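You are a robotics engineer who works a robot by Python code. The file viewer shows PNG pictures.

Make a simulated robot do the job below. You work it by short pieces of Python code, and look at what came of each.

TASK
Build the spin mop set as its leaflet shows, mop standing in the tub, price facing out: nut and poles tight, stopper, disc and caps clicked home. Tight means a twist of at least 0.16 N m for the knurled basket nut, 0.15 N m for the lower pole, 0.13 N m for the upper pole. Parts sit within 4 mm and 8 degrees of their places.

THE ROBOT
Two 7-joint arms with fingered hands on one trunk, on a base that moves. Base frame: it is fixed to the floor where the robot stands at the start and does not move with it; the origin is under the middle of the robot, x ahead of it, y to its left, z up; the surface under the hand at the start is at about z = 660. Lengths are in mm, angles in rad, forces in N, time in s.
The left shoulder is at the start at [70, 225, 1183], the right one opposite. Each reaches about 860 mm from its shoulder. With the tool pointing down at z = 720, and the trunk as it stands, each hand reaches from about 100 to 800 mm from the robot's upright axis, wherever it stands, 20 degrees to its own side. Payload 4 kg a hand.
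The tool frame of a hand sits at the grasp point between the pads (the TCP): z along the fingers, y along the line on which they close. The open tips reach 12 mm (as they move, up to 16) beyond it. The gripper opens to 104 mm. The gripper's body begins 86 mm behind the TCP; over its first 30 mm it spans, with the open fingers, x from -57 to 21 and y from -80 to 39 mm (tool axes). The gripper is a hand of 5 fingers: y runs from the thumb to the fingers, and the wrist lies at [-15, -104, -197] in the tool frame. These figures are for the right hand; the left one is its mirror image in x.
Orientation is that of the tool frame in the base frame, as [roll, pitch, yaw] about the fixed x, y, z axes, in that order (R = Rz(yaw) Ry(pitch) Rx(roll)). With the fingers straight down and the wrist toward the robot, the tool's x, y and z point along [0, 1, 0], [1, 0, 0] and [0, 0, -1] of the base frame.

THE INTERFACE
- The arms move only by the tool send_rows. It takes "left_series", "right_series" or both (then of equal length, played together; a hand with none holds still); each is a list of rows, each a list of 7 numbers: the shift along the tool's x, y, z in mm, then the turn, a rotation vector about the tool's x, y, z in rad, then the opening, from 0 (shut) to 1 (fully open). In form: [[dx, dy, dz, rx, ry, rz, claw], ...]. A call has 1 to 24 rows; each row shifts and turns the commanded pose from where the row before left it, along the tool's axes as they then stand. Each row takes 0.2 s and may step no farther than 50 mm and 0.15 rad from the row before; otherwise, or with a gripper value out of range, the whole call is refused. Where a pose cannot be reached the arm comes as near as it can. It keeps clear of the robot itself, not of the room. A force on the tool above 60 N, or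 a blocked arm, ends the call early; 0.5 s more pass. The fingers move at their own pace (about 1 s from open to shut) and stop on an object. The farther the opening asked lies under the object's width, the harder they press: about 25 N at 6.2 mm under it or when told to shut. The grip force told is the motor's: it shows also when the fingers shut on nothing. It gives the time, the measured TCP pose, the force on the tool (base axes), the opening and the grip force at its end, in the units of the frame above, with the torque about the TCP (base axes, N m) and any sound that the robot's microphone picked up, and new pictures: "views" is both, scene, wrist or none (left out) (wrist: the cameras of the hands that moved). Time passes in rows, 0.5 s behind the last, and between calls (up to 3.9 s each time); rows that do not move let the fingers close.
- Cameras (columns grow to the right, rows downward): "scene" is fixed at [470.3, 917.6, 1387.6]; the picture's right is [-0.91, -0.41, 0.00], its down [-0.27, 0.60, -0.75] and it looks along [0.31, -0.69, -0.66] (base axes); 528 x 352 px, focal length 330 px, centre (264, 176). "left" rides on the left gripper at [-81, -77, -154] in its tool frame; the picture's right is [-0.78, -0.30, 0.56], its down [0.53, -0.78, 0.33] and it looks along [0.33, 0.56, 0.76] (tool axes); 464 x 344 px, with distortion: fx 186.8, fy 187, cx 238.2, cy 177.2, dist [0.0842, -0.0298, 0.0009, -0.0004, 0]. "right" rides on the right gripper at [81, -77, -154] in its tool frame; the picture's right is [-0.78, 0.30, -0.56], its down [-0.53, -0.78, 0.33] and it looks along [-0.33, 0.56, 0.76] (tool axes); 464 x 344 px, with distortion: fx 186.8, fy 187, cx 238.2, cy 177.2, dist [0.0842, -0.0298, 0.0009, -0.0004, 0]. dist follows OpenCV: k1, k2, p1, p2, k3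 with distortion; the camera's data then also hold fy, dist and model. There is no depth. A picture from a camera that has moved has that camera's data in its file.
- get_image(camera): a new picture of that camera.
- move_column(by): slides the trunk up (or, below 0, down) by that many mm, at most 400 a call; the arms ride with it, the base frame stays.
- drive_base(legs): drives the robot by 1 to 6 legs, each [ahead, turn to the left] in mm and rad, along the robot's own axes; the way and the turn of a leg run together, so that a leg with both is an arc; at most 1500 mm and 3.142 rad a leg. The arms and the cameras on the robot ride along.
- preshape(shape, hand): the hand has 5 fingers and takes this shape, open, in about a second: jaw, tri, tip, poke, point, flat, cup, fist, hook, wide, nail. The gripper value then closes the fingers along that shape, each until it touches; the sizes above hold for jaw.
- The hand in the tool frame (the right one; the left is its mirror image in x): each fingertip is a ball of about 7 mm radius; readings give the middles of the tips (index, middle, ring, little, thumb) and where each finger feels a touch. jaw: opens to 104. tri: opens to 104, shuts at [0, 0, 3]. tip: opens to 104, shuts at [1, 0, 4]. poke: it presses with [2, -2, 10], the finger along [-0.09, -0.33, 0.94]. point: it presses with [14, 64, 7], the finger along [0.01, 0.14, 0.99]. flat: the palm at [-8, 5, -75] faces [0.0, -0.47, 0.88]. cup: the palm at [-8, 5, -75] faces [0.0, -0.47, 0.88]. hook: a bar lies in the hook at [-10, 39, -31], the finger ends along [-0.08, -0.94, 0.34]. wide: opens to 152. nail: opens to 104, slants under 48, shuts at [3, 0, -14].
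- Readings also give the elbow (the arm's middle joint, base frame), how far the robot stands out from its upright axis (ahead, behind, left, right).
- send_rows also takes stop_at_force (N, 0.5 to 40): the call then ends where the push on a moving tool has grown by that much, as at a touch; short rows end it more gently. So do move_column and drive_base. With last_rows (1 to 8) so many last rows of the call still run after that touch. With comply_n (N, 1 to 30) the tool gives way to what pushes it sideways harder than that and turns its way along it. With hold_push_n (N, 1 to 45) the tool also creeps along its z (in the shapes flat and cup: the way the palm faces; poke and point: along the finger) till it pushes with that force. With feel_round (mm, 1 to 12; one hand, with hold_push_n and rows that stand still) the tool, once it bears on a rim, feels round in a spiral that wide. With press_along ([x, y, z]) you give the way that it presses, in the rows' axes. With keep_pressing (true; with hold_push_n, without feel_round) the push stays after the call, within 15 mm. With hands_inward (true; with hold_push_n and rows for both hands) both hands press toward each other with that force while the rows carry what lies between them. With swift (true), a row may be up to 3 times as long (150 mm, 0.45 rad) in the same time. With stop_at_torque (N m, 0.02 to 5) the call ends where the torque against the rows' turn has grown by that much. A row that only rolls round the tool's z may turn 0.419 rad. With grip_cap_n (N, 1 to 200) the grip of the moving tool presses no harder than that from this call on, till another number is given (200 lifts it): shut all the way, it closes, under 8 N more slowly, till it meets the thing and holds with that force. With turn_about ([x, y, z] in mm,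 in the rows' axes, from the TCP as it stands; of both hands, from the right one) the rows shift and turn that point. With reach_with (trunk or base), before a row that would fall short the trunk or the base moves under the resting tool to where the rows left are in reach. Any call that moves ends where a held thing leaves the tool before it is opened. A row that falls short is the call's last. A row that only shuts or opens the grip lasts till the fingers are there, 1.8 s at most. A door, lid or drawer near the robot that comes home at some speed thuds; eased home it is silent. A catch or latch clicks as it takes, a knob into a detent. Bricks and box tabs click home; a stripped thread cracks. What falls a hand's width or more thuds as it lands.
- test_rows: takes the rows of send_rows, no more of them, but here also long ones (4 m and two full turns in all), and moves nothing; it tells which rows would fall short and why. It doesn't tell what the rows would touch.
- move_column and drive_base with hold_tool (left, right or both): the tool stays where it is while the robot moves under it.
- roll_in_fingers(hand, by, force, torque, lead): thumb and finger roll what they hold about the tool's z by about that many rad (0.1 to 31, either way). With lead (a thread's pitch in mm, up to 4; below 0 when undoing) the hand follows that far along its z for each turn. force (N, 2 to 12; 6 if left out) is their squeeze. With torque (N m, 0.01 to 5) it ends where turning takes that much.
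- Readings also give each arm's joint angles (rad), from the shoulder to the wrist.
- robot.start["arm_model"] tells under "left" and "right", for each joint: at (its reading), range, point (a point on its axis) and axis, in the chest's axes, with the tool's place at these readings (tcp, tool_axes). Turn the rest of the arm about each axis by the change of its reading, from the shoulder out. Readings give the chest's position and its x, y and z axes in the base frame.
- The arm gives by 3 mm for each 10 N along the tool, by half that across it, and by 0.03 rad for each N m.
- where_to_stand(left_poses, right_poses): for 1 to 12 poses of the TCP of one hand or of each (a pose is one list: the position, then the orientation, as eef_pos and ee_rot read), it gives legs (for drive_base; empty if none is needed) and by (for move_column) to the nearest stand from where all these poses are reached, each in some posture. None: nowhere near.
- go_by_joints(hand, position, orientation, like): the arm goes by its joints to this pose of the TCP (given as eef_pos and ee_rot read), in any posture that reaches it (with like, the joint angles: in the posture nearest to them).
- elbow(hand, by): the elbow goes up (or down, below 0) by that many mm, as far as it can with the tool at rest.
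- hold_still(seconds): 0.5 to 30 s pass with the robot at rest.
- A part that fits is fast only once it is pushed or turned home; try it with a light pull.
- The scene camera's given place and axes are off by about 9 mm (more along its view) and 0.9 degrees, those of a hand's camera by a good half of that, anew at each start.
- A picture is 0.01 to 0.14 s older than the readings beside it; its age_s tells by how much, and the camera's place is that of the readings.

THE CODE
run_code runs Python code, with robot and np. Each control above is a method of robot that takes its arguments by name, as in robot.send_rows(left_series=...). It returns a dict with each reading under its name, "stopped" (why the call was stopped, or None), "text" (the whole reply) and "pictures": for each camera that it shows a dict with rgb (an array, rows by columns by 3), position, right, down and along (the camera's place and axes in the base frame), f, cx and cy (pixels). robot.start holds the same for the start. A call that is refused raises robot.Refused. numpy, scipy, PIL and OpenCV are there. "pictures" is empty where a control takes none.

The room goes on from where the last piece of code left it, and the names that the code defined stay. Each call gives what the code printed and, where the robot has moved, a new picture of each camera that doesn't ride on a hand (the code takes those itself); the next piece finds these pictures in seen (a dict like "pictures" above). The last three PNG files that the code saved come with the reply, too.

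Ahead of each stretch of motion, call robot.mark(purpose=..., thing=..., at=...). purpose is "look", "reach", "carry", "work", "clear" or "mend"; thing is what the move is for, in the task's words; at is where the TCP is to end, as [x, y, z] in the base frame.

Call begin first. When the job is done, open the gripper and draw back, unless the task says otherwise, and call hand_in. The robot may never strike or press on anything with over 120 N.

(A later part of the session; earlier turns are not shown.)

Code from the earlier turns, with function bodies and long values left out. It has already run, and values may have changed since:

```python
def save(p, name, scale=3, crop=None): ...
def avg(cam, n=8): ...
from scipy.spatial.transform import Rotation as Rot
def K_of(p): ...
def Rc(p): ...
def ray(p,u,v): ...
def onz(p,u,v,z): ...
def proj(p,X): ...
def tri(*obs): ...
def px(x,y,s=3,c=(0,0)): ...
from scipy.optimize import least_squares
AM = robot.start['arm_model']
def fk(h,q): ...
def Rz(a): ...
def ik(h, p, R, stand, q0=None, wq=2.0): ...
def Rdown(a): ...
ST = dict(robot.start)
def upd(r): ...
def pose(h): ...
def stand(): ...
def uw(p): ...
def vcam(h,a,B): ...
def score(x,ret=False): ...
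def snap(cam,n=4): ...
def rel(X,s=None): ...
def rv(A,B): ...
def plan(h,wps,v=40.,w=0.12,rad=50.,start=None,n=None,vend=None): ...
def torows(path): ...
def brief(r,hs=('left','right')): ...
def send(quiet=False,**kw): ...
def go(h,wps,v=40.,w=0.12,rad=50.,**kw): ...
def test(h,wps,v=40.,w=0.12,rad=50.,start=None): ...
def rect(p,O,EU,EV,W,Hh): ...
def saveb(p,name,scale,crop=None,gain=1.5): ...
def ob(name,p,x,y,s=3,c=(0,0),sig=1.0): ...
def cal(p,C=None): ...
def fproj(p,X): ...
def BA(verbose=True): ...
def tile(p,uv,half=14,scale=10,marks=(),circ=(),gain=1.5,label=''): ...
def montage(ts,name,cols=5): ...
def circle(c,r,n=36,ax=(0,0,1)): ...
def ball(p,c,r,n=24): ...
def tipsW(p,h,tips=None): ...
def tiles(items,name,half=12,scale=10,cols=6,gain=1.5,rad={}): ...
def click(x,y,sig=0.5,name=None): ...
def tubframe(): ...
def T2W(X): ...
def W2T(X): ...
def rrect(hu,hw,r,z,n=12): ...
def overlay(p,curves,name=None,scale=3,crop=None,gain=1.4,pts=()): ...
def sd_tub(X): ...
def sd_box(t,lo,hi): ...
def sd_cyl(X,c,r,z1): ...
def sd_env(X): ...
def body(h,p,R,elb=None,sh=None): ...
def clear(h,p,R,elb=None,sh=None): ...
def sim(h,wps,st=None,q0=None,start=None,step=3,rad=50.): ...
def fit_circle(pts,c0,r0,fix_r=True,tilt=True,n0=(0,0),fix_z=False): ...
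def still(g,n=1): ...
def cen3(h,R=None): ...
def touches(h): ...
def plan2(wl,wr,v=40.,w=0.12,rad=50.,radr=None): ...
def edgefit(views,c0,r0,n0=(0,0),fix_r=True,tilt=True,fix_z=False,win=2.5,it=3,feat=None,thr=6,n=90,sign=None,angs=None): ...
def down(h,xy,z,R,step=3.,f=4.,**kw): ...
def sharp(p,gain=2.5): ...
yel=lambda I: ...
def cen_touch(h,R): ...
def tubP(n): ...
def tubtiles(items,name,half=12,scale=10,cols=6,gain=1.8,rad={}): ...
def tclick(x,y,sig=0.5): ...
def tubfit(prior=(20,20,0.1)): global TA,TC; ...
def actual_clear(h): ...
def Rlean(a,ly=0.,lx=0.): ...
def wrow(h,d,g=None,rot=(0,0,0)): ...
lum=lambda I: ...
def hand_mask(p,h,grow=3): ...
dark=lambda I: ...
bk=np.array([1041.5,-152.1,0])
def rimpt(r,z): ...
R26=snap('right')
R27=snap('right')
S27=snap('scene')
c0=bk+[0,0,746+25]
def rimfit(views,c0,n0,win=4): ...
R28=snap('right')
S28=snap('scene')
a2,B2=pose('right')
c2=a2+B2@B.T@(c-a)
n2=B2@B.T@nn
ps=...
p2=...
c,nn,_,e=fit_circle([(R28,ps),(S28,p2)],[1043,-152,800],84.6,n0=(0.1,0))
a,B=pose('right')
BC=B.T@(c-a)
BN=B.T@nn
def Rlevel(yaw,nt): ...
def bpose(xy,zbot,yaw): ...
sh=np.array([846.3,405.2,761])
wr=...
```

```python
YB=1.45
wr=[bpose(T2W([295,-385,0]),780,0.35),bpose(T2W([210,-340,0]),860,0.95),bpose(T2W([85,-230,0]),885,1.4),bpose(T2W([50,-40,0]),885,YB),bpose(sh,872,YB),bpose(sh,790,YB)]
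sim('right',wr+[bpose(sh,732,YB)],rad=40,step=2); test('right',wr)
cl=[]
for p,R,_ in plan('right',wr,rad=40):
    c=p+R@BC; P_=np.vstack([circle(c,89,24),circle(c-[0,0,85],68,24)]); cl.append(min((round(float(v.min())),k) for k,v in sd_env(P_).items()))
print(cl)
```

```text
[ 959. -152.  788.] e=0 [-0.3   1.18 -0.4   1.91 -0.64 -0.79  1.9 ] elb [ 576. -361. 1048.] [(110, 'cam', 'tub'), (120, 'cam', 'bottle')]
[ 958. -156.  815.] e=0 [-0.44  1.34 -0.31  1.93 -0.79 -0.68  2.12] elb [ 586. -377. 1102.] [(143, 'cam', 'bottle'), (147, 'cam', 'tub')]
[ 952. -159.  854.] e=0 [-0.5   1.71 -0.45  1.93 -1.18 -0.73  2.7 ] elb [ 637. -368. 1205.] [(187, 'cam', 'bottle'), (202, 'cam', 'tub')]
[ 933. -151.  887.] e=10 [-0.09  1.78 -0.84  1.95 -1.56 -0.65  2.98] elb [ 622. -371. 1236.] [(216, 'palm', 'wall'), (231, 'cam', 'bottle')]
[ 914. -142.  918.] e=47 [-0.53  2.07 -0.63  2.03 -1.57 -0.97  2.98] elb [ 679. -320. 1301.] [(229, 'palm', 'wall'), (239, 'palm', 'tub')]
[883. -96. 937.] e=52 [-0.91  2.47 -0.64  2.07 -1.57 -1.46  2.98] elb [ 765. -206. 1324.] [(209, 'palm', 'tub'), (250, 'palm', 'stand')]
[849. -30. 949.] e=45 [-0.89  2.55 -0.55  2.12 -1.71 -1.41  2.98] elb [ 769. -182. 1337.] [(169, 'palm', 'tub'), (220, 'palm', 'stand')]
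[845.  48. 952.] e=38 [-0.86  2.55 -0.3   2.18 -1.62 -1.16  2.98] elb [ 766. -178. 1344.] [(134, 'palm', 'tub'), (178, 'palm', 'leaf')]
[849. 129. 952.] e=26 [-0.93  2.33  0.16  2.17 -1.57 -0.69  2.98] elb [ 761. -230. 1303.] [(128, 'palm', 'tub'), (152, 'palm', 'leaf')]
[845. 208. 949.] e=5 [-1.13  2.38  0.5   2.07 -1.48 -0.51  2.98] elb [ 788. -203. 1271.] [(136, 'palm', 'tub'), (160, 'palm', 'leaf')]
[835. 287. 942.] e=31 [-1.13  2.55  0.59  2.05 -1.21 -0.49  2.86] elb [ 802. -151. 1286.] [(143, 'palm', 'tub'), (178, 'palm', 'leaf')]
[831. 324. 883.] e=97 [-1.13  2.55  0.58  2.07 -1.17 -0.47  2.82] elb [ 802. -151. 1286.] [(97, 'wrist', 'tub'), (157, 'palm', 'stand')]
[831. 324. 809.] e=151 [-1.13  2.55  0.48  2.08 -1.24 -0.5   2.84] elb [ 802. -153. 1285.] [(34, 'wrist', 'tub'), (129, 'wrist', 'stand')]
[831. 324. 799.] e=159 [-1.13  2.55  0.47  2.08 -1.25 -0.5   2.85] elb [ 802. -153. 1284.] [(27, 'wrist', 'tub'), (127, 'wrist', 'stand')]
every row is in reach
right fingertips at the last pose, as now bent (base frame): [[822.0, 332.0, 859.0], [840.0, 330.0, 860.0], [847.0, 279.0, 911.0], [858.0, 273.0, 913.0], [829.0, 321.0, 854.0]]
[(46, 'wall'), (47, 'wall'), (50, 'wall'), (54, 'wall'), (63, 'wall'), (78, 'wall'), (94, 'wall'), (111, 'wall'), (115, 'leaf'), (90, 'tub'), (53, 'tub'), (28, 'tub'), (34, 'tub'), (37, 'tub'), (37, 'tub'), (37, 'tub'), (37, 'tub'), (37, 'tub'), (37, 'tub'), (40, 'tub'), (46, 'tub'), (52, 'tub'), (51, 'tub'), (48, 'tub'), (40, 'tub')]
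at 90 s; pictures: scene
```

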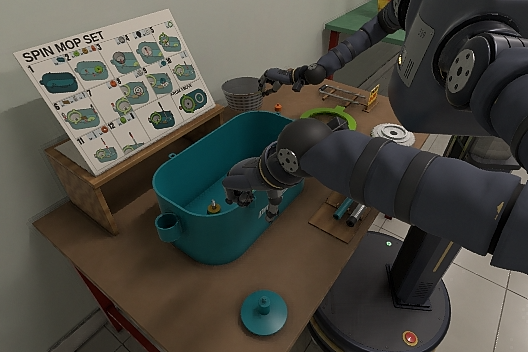

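```python
rows=torows(plan('right',wr,v=36,w=0.10,rad=40)); print(len(rows))
path=plan('right',wr,v=36,w=0.10,rad=40)
w1=wr[:4]+[bpose(sh,872,YB)]
test('right',w1,v=36,w=0.1,rad=40)
r=go('right',w1,v=36,w=0.10,rad=40); print(actual_clear('right'))
R29=snap('right'); L29=snap('left'); S29=snap('scene'); hand_mask(R29,'right'); a,B=pose('right')
c=a+B@BC; nn=B@BN; cv=[circle(c,84.6,90,nn),circle(c-74*nn,16.2,36,nn),circle(c-74*nn,5.3,20,nn)]
overlay(R29,cv,'b.png',7,(160,90,330,260),gain=1.5); overlay(S29,cv,'a.png',10,(150,100,280,220)); overlay(L29,cv,'c.png',8,(170,10,350,180))
```

```text
27
every row is in reach
right fingertips at the last pose, as now bent (base frame): [[821.0, 331.0, 941.0], [839.0, 329.0, 942.0], [847.0, 278.0, 993.0], [858.0, 273.0, 995.0], [828.0, 320.0, 936.0]]
t=96.4 stopped=None
 right p=[829.9 323.7 941. ] yaw=1.472 z=[0.11, 0.58, -0.807] F=[0.8, 0.1, -1.8] T=[-0.08, -0.02, 0.01] gap=0.1 gf=25.2 elbow=[703.9, -148.4, 940.0] q=[0.56, 0.5, -0.76, 1.94, -2.07, 0.69, 2.83]
 right_touch: [[4.2, 1.2, 0.5], [-8.4, 3.1, 2.8], -, -, [-2.9, -1.4, 3.6]] | right joints allow a turn about the tool's z of: [0.524, -4.887]
[(117, 'fore', 'tub'), (161, 'fore', 'bottle')]
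at 96 s; pictures: scene, b.png, a.png, c.png
```

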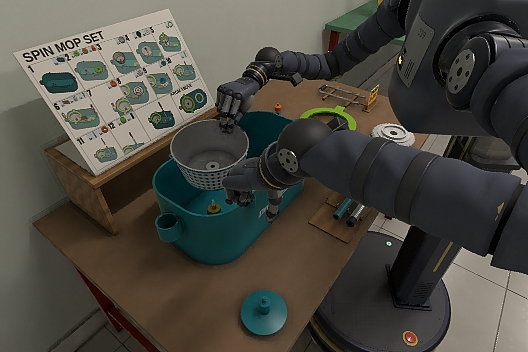

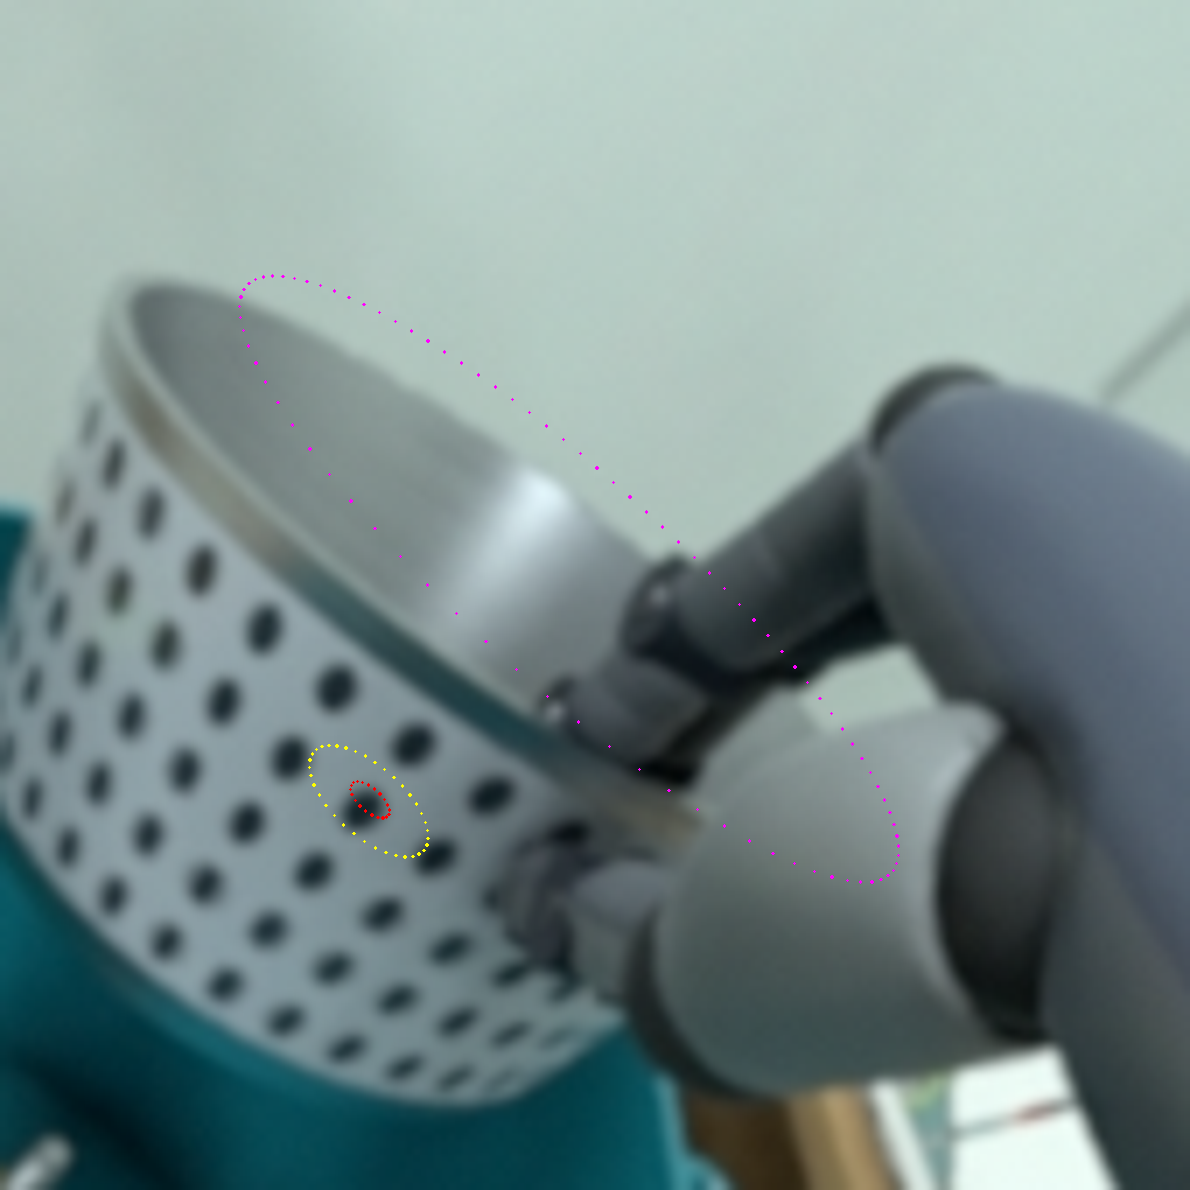

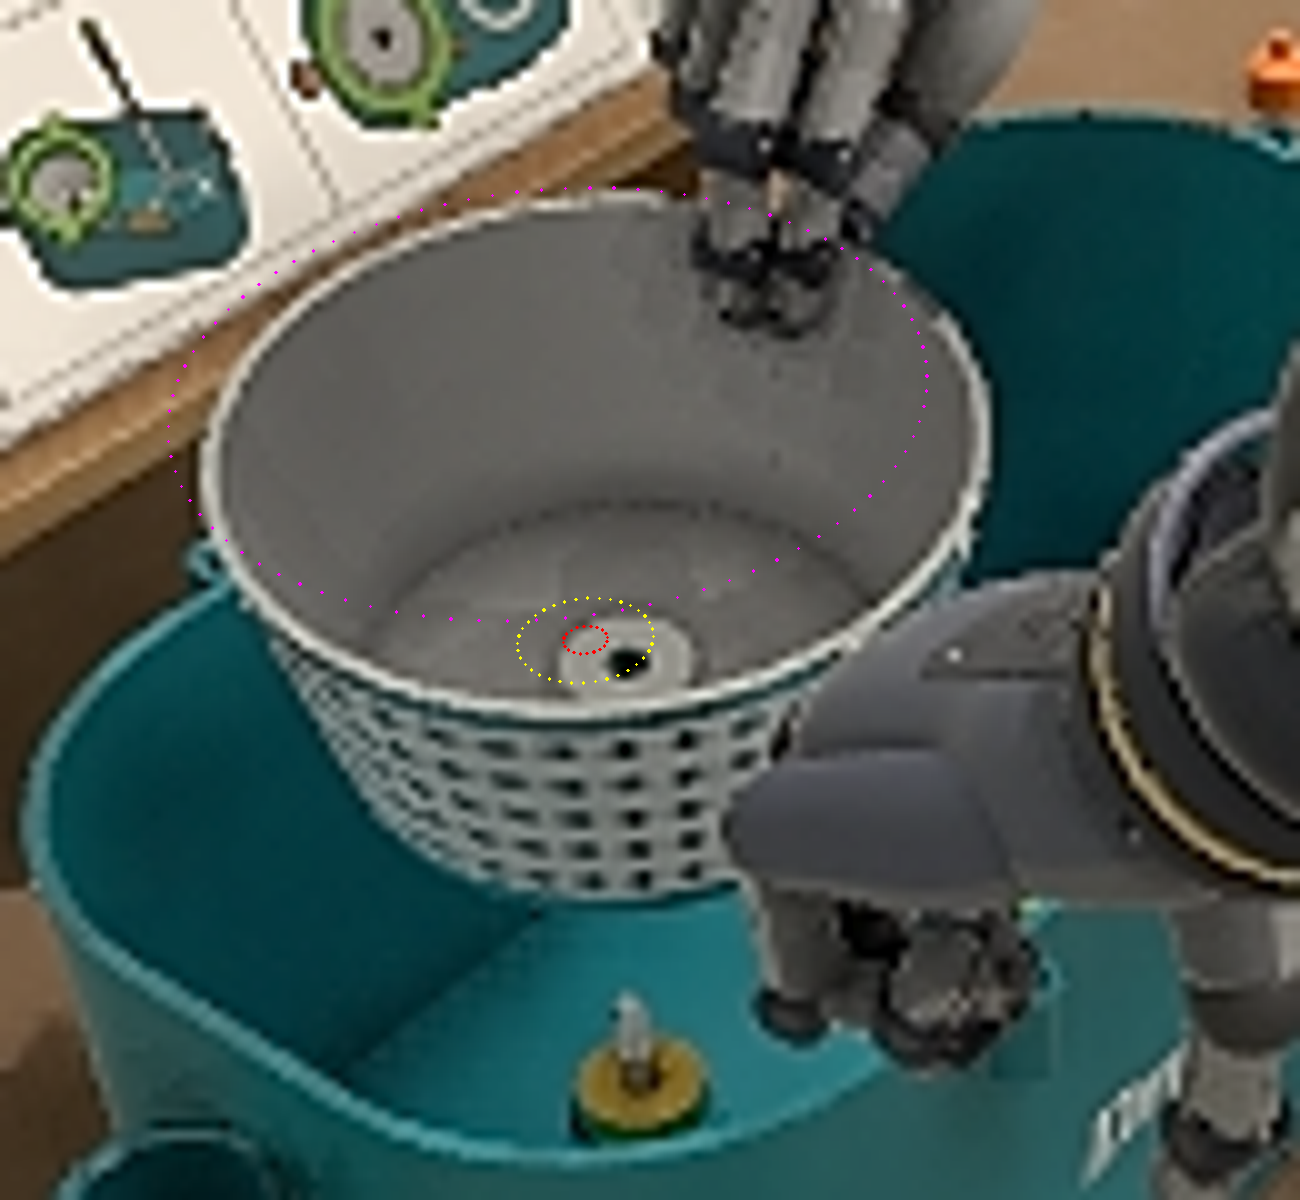

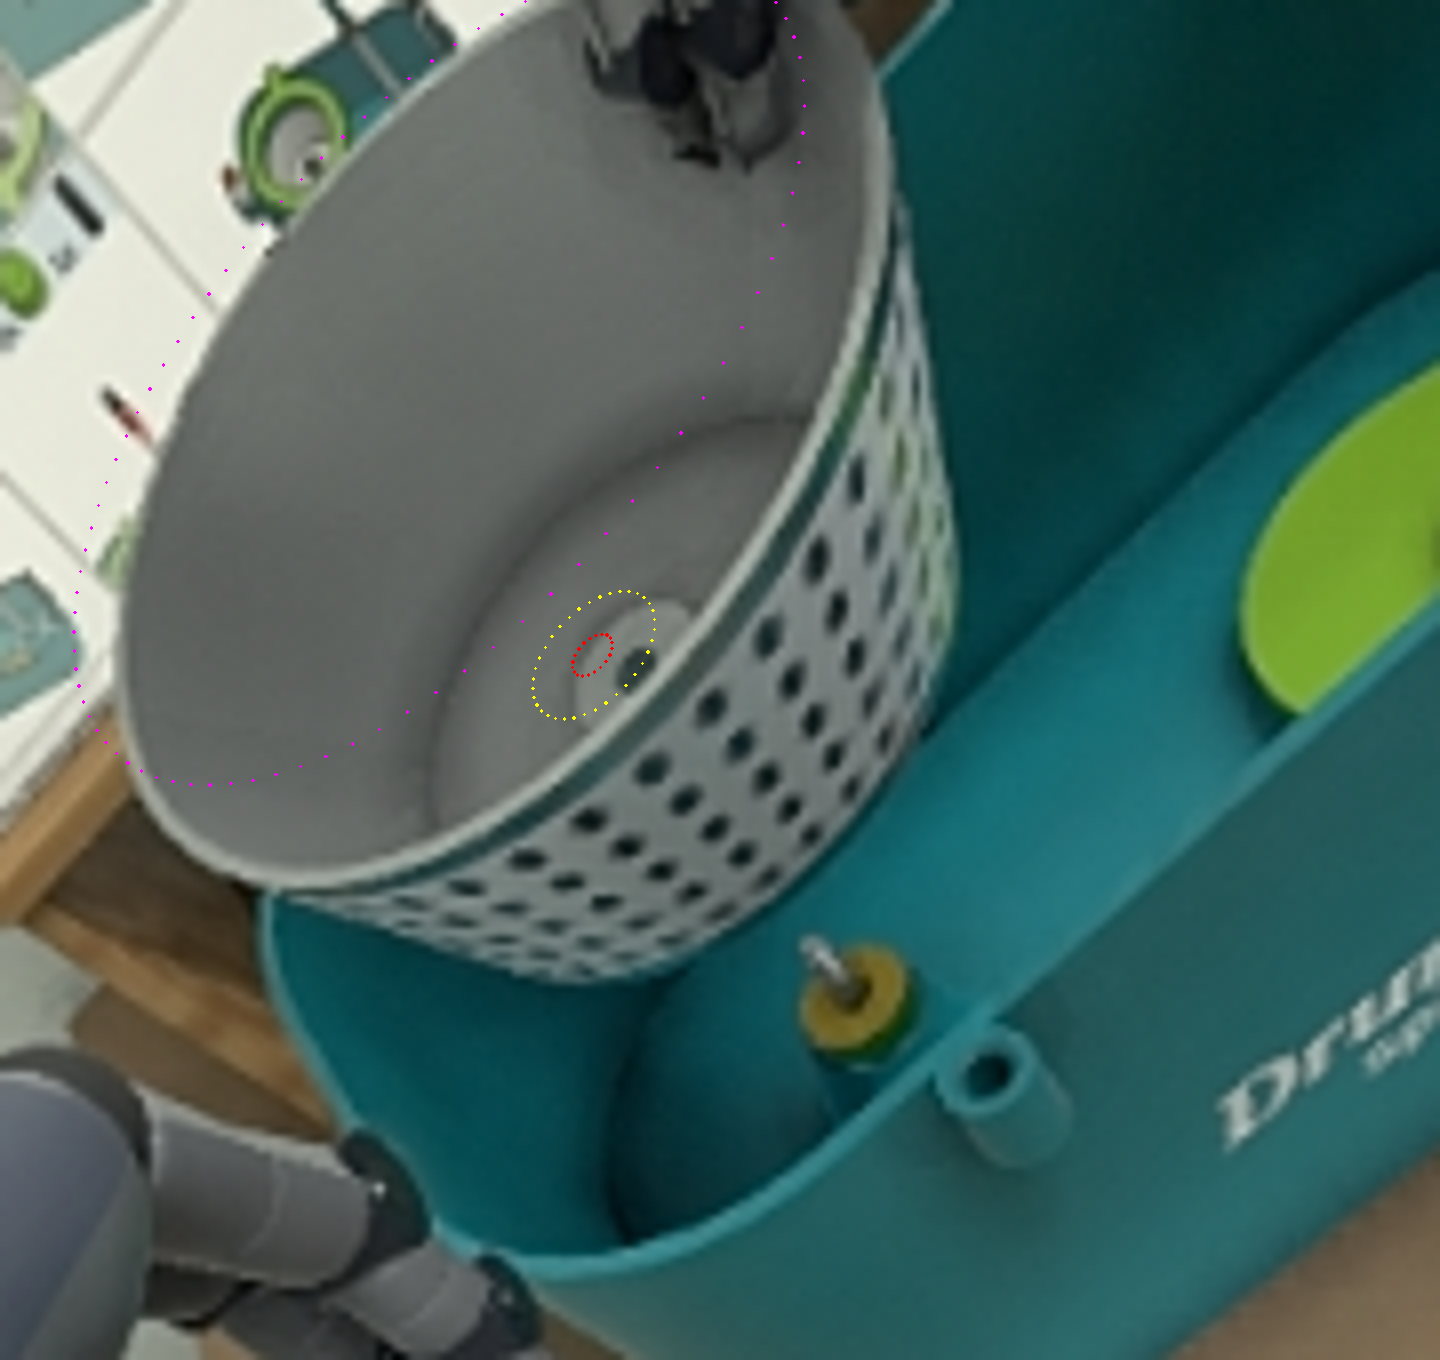

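```python
pR=np.array([px(x,y,7,(160,90)) for x,y in [(160,286),(130,310),(165,400),(280,520),(450,660),(280,318),(450,425),(620,535)]])
pS=np.array([px(x,y,10,(150,100)) for x,y in [(222,470),(290,320),(450,228),(600,205),(950,340),(975,440),(900,595),(700,690),(560,703),(350,660),(250,570)]])
pL=np.array([px(x,y,8,(170,10)) for x,y in [(125,650),(190,380),(370,140),(868,150),(815,420),(690,610),(520,780),(330,865),(180,810)]])
c,nn,_,e=fit_circle([(R29,pR),(S29,pS),(L29,pL)],c,84.6); print(c,nn,e)
L29['mask']=np.zeros((344,464),np.uint8)
c,nn,_,e,k=rimfit([R29,S29,L29],c,nn[:2]/nn[2],win=2); print(c,nn,e,k)
hub,err=tri((cal(S29),*px(626,662,10,(150,100))),(cal(L29),*px(636,671,8,(170,10)))); print('hub',hub,err,c-74*nn)
a,B=pose('right'); BC=B.T@(c-a); BN=B.T@nn; print('in tool',BC,BN)
red=lambda I:I[...,0]-I[...,2]*0.3
print('brass',edgefit([L29,S29],[*sh[:2],732],17.2,tilt=False,thr=10,feat=red))
def Rlevel(yaw,nt):
    R=Rdown(yaw); n=R@nt; ax=np.cross(n,[0,0,1.]); 
    R=Rot.from_rotvec(ax/np.linalg.norm(ax)*np.arccos(n[2])).as_matrix()@R
    return R
for YB in (1.35,1.45,1.55):
    p,R=bpose(sh,735,YB); print(YB,p,W2T(p),W2T(p+R@[-15,-104,-197]),W2T(p+R@[85,-84,-163]),clear('right',p,R))
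```

```text
[832.03 407.12 951.84] [-0.07  0.07  0.99] 1.429932077542439
[831.27 408.23 952.35] [-0.07  0.07  0.99] 0.7200929753675788 [40, 62, 58]
hub [836.8  402.24 879.34] [0.2 0.2] [836.28 402.75 878.73]
in tool [ 9.08 74.77 40.05] [ 0.03  0.64 -0.77]
brass (array([846.83, 405.84, 732.19]), array([0., 0., 1.]), 17.2, np.float64(0.5042642039075008), [84, 83])
1.35 [837.42 322.18 802.53] [  7.12  25.83 802.53] [  23.99 -180.33  886.58] [ -76.22 -142.67  876.77] [(14, 'wrist', 'tub'), (127, 'wrist', 'stand')]
1.45 [845.76 321.71 802.53] [ 15.38  27.05 802.53] [  52.74 -176.39  886.58] [ -50.72 -148.93  876.77] [(13, 'wrist', 'tub'), (98, 'wrist', 'stand')]
1.55 [854.09 322.07 802.53] [ 23.47  29.09 802.53] [  80.96 -169.61  886.58] [ -24.73 -152.61  876.77] [(3, 'wrist', 'tub'), (70, 'wrist', 'stand')]
at 96 s; pictures: none, as the robot has not moved
```

```python
def ik2(h,p,R,st,q0,ez):
    Rb=Rz(st[2]); pb=np.array([st[0],st[1],st[3]]); pl=Rb.T@(np.array(p,float)-pb); Rl=Rb.T@R
    rg=np.array(AM[h]['range']); lo=rg[:,0]+0.01; hi=rg[:,1]-0.01; q0=np.clip(np.array(q0,float),lo+1e-3,hi-1e-3)
    def f(q):
        a,B,pts=fk(h,q); return np.r_[a-pl,300*Rot.from_matrix(B@Rl.T).as_rotvec(),0.5*(q-q0),0.1*(pts[3][2]+st[3]-ez)]
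    s=least_squares(f,q0,bounds=(lo,hi),max_nfev=80); a,B,pts=fk(h,s.x)
    return s.x,np.linalg.norm(s.fun[:6]),(Rb@pts.T).T+pb
YB=1.38
for zb in (872,800,735):
    p,R=bpose(sh,zb,YB); q=ST['right_joint angles']; print('zb',zb)
    for ez in (910,940,970,1000,1040,1080):
        q,e,pts=ik2('right',p,R,stand(),q,ez); print('  ',ez,q,'e=%.0f'%e,pts[3].round(0),clear('right',p,R,pts[3],pts[1]))
test('right',[bpose(sh,840,YB),bpose(sh,735,YB)])
```

```text
zb 872
   910 [ 0.44  0.41 -0.61  1.91 -2.04  0.72  2.74] e=0 [ 676. -135.  910.] [(97, 'fore', 'tub'), (132, 'fore', 'bottle')]
   940 [ 0.55  0.53 -0.78  1.91 -2.03  0.57  2.86] e=0 [ 705. -161.  940.] [(110, 'fore', 'tub'), (161, 'fore', 'bottle')]
   970 [ 0.67  0.61 -0.95  1.91 -2.05  0.45  2.99] e=0 [ 729. -176.  970.] [(119, 'fore', 'tub'), (176, 'palm', 'leaf')]
   1000 [ 0.69  0.62 -0.96  1.91 -2.04  0.44  2.99] e=1 [ 731. -178.  973.] [(120, 'fore', 'tub'), (176, 'palm', 'leaf')]
   1040 [ 0.7   0.63 -0.98  1.9  -2.03  0.42  2.99] e=2 [ 734. -179.  977.] [(121, 'fore', 'tub'), (176, 'palm', 'leaf')]
   1080 [ 0.72  0.64 -1.01  1.9  -2.02  0.4   2.99] e=3 [ 737. -181.  982.] [(122, 'fore', 'tub'), (176, 'palm', 'leaf')]
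zb 800
   910 [ 0.41  0.46 -0.74  1.77 -1.88  0.52  2.53] e=0 [ 669. -152.  910.] [(50, 'fore', 'tub'), (116, 'fore', 'bottle')]
   940 [ 0.54  0.56 -0.93  1.77 -1.86  0.36  2.64] e=0 [ 701. -171.  940.] [(58, 'fore', 'tub'), (137, 'fore', 'bottle')]
   970 [ 0.68  0.63 -1.13  1.77 -1.89  0.23  2.78] e=0 [ 727. -180.  970.] [(61, 'fore', 'tub'), (139, 'palm', 'stand')]
   1000 [ 0.79  0.66 -1.28  1.77 -2.02  0.13  2.99] e=0 [ 746. -183.  994.] [(64, 'fore', 'tub'), (139, 'palm', 'stand')]
   1040 [ 0.81  0.67 -1.31  1.77 -2.    0.11  2.99] e=2 [ 750. -183.  999.] [(65, 'fore', 'tub'), (139, 'palm', 'stand')]
   1080 [ 0.84  0.67 -1.34  1.76 -1.98  0.09  2.99] e=3 [ 753. -183. 1004.] [(65, 'fore', 'tub'), (139, 'palm', 'stand')]
zb 735
   910 [ 0.41  0.47 -0.86  1.6  -1.57  0.37  2.17] e=0 [ 668. -154.  910.] [(-2, 'fore', 'tub'), (87, 'fore', 'bottle')]
   940 [ 0.56  0.55 -1.09  1.6  -1.36  0.21  2.11] e=0 [ 703. -167.  940.] [(2, 'fore', 'tub'), (102, 'fore', 'bottle')]
   970 [ 0.7   0.6  -1.3   1.61 -0.76  0.08  1.64] e=0 [ 731. -170.  969.] [(5, 'fore', 'tub'), (116, 'fore', 'bottle')]
   1000 [ 0.85  0.62 -1.52  1.6   0.95  0.1   0.05] e=0 [ 756. -167.  998.] [(9, 'fore', 'tub'), (118, 'wrist', 'stand')]
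   1040 [ 1.06  0.61 -1.82  1.61  1.47  0.28 -0.31] e=0 [ 786. -152. 1040.] [(14, 'fore', 'tub'), (118, 'wrist', 'stand')]
   1080 [ 1.25  0.54 -2.09  1.61  1.64  0.45 -0.32] e=0 [ 808. -127. 1080.] [(15, 'wrist', 'tub'), (118, 'wrist', 'stand')]
every row is in reach
right fingertips at the last pose, as now bent (base frame): [[835.0, 328.0, 803.0], [849.0, 329.0, 803.0], [857.0, 272.0, 849.0], [869.0, 266.0, 851.0], [842.0, 319.0, 797.0]]
at 96 s; pictures: scene
```

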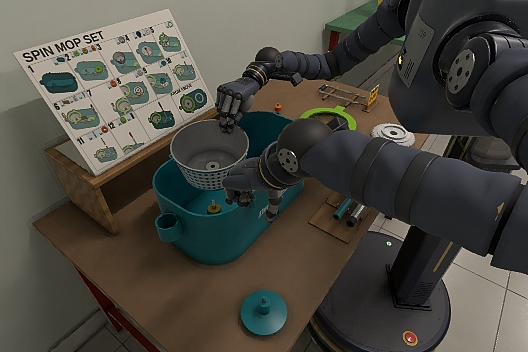

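```python
sh=np.array([846.6,405.6,761])
r=go('right',[bpose(sh,850,YB),bpose(sh,777,YB)],v=22,w=0.05,rad=10); print(actual_clear('right'))
def basket_meas():
    global BC,BN,R30,L30,S30
    R30=snap('right'); L30=snap('left'); S30=snap('scene'); hand_mask(R30,'right'); a,B=pose('right')
    c=a+B@BC; nn=B@BN
    c,nn,_,e,k=rimfit([R30,S30,L30],c,nn[:2]/nn[2],win=4); c,nn,_,e,k=rimfit([R30,S30,L30],c,nn[:2]/nn[2],win=1.5)
    print(c,np.round(nn,3).tolist(),e,k,'bottom',c-85*nn)
    cv=[circle(c,84.6,90,nn),circle(c-74*nn,16.2,36,nn),circle(c-74*nn,5.3,20,nn),circle(sh,4)]
    overlay(S30,cv,'a.png',11,(155,125,275,235)); overlay(L30,cv,'c.png',9,(195,45,345,185))
    return c,nn
c,nn=basket_meas()
```

```text
t=98.2 stopped=None
 right p=[837.8 322.2 843.8] yaw=1.362 z=[0.091, 0.637, -0.765] F=[0.0, 0.2, -1.6] T=[-0.14, 0.0, -0.06] gap=0.1 gf=24.7 elbow=[662.0, -153.6, 911.9] q=[0.39, 0.45, -0.76, 1.72, -1.79, 0.47, 2.4]
 right_touch: [[7.8, 1.5, 1.9], [-9.5, 2.6, 2.3], -, -, [-0.8, -2.0, 4.1]] | right joints allow a turn about the tool's z of: [0.524, -4.712]
[(33, 'fore', 'tub'), (107, 'fore', 'bottle')]
[854.54 403.01 861.42] [-0.036, -0.063, 0.997] 0.9781672615474011 [22, 44, 51] bottom [857.64 408.36 776.64]
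at 98 s; pictures: scene, a.png, c.png
```

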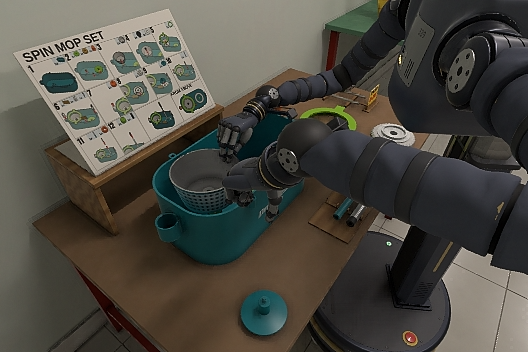

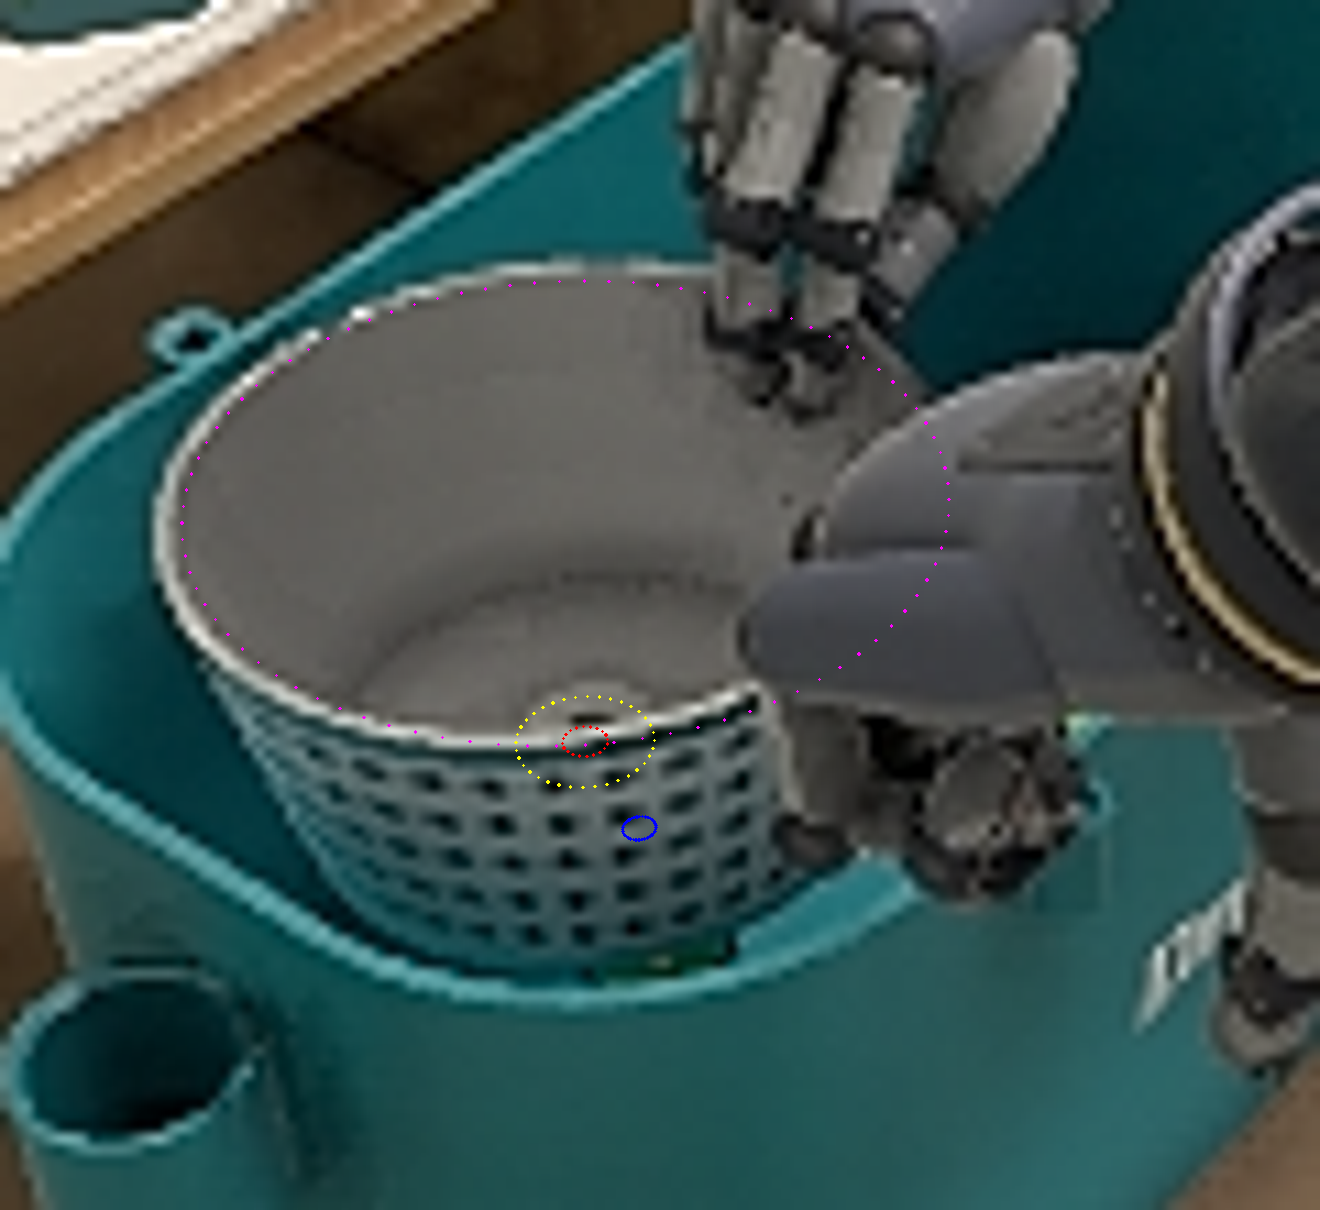

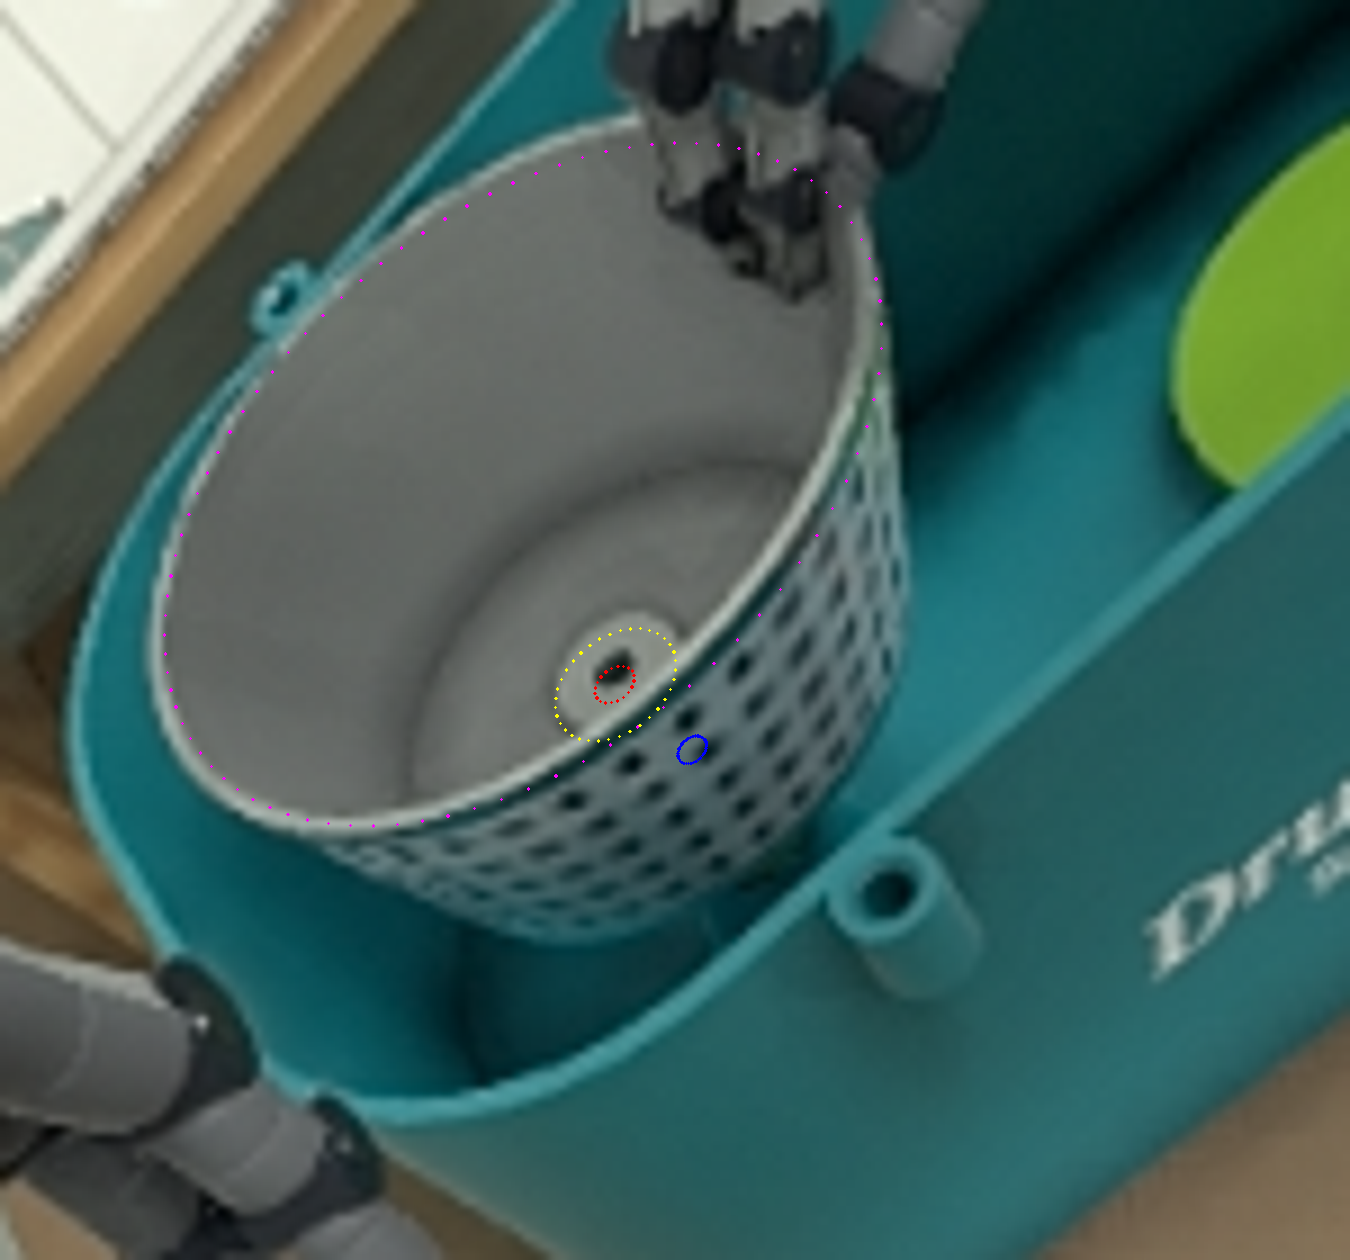

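```python
saveb(R30,'b.png',7,(150,90,330,260),1.5)
pS=np.array([px(x,y,11,(155,125)) for x,y in [(174,525),(215,420),(330,335),(480,287),(620,273),(215,635),(340,712),(520,738),(700,705)]])
pL=np.array([px(x,y,9,(195,45)) for x,y in [(165,640),(215,460),(350,280),(500,175),(620,133),(858,300),(810,480),(700,635),(540,765),(360,818),(220,785)]])
c,nn,_,e=fit_circle([(S30,pS),(L30,pL)],[856,403,862],84.6); print(c,np.round(nn,3).tolist(),e)
hub,err=tri((cal(S30),*px(596,724,11,(155,125))),(cal(L30),*px(614,669,9,(195,45)))); print('hub',hub,err,c-74*nn)
print(onz(cal(L30),*px(614,669,9,(195,45)),c[2]-74), ST['right_fingertips'])
```

```text
[856.38 403.98 864.35] [0.008, -0.032, 0.999] 0.48596943640356655
hub [854.6  406.19 793.48] [0.3 0.3] [855.76 406.34 790.39]
[858.05 405.16 790.35] [[7.5, 4.7, 3.3], [-8.6, 5.5, 3.8], [-24.9, -4.5, -66.4], [-36.7, -6.2, -70.5], [-2.0, -4.8, 2.1]]
at 98 s; pictures: b.png
```

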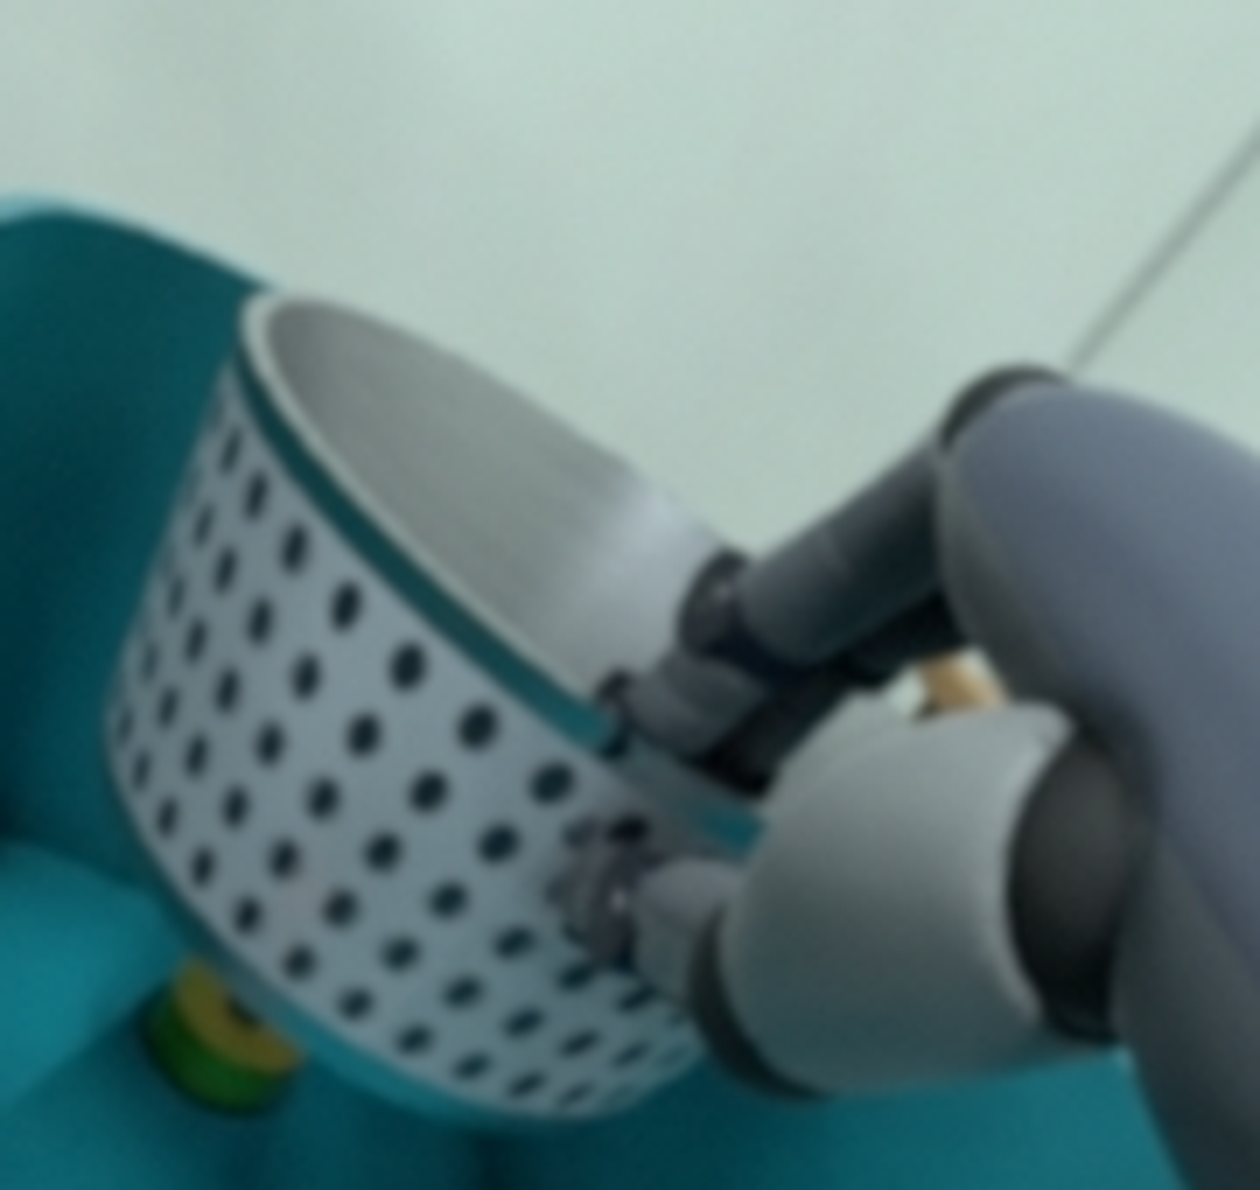

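```python
a0,B0=pose('right'); BC=B0.T@(c-a0); BN=B0.T@nn
r=upd(robot.elbow(hand='right',by=50)); a,B=pose('right')
tgt=a0+[846.6-856.0,405.6-405.9,-12]
r=go('right',[(tgt,B0)],v=5); print(actual_clear('right'))
def basket_meas():
    global R30,L30,S30
    R30=snap('right'); L30=snap('left'); S30=snap('scene'); hand_mask(R30,'right'); a,B=pose('right')
    c=a+B@BC; nn=B@BN; print('pred',c,c-74*nn)
    cv=[circle(c,84.6,90,nn),circle(c-74*nn,16.2,36,nn),circle(c-74*nn,5.3,20,nn),circle(sh,4)]
    overlay(S30,cv,'a.png',11,(155,125,275,235)); overlay(L30,cv,'c.png',9,(195,45,345,185)); overlay(R30,cv,'b.png',7,(150,90,330,260))
    return c,nn
c,nn=basket_meas()
```

```text
t=101.6 stopped=None
 right p=[828.9 322.  831.9] yaw=1.362 z=[0.091, 0.637, -0.765] F=[-0.8, -0.8, -2.2] T=[-0.13, 0.04, 0.0] gap=0.1 gf=25.0 elbow=[708.6, -176.6, 953.1] q=[0.59, 0.6, -1.12, 1.72, -1.73, 0.19, 2.53]
 right_touch: [[3.0, 4.4, 1.1], [-7.1, -0.5, -0.3], -, -, [1.0, -1.7, 3.1]] | right joints allow a turn about the tool's z of: [0.0, 0.0]
[(27, 'fore', 'tub'), (122, 'fore', 'bottle')]
pred [847.48 403.78 852.45] [846.86 406.14 778.49]
at 102 s; pictures: scene, a.png, c.png, b.png
```

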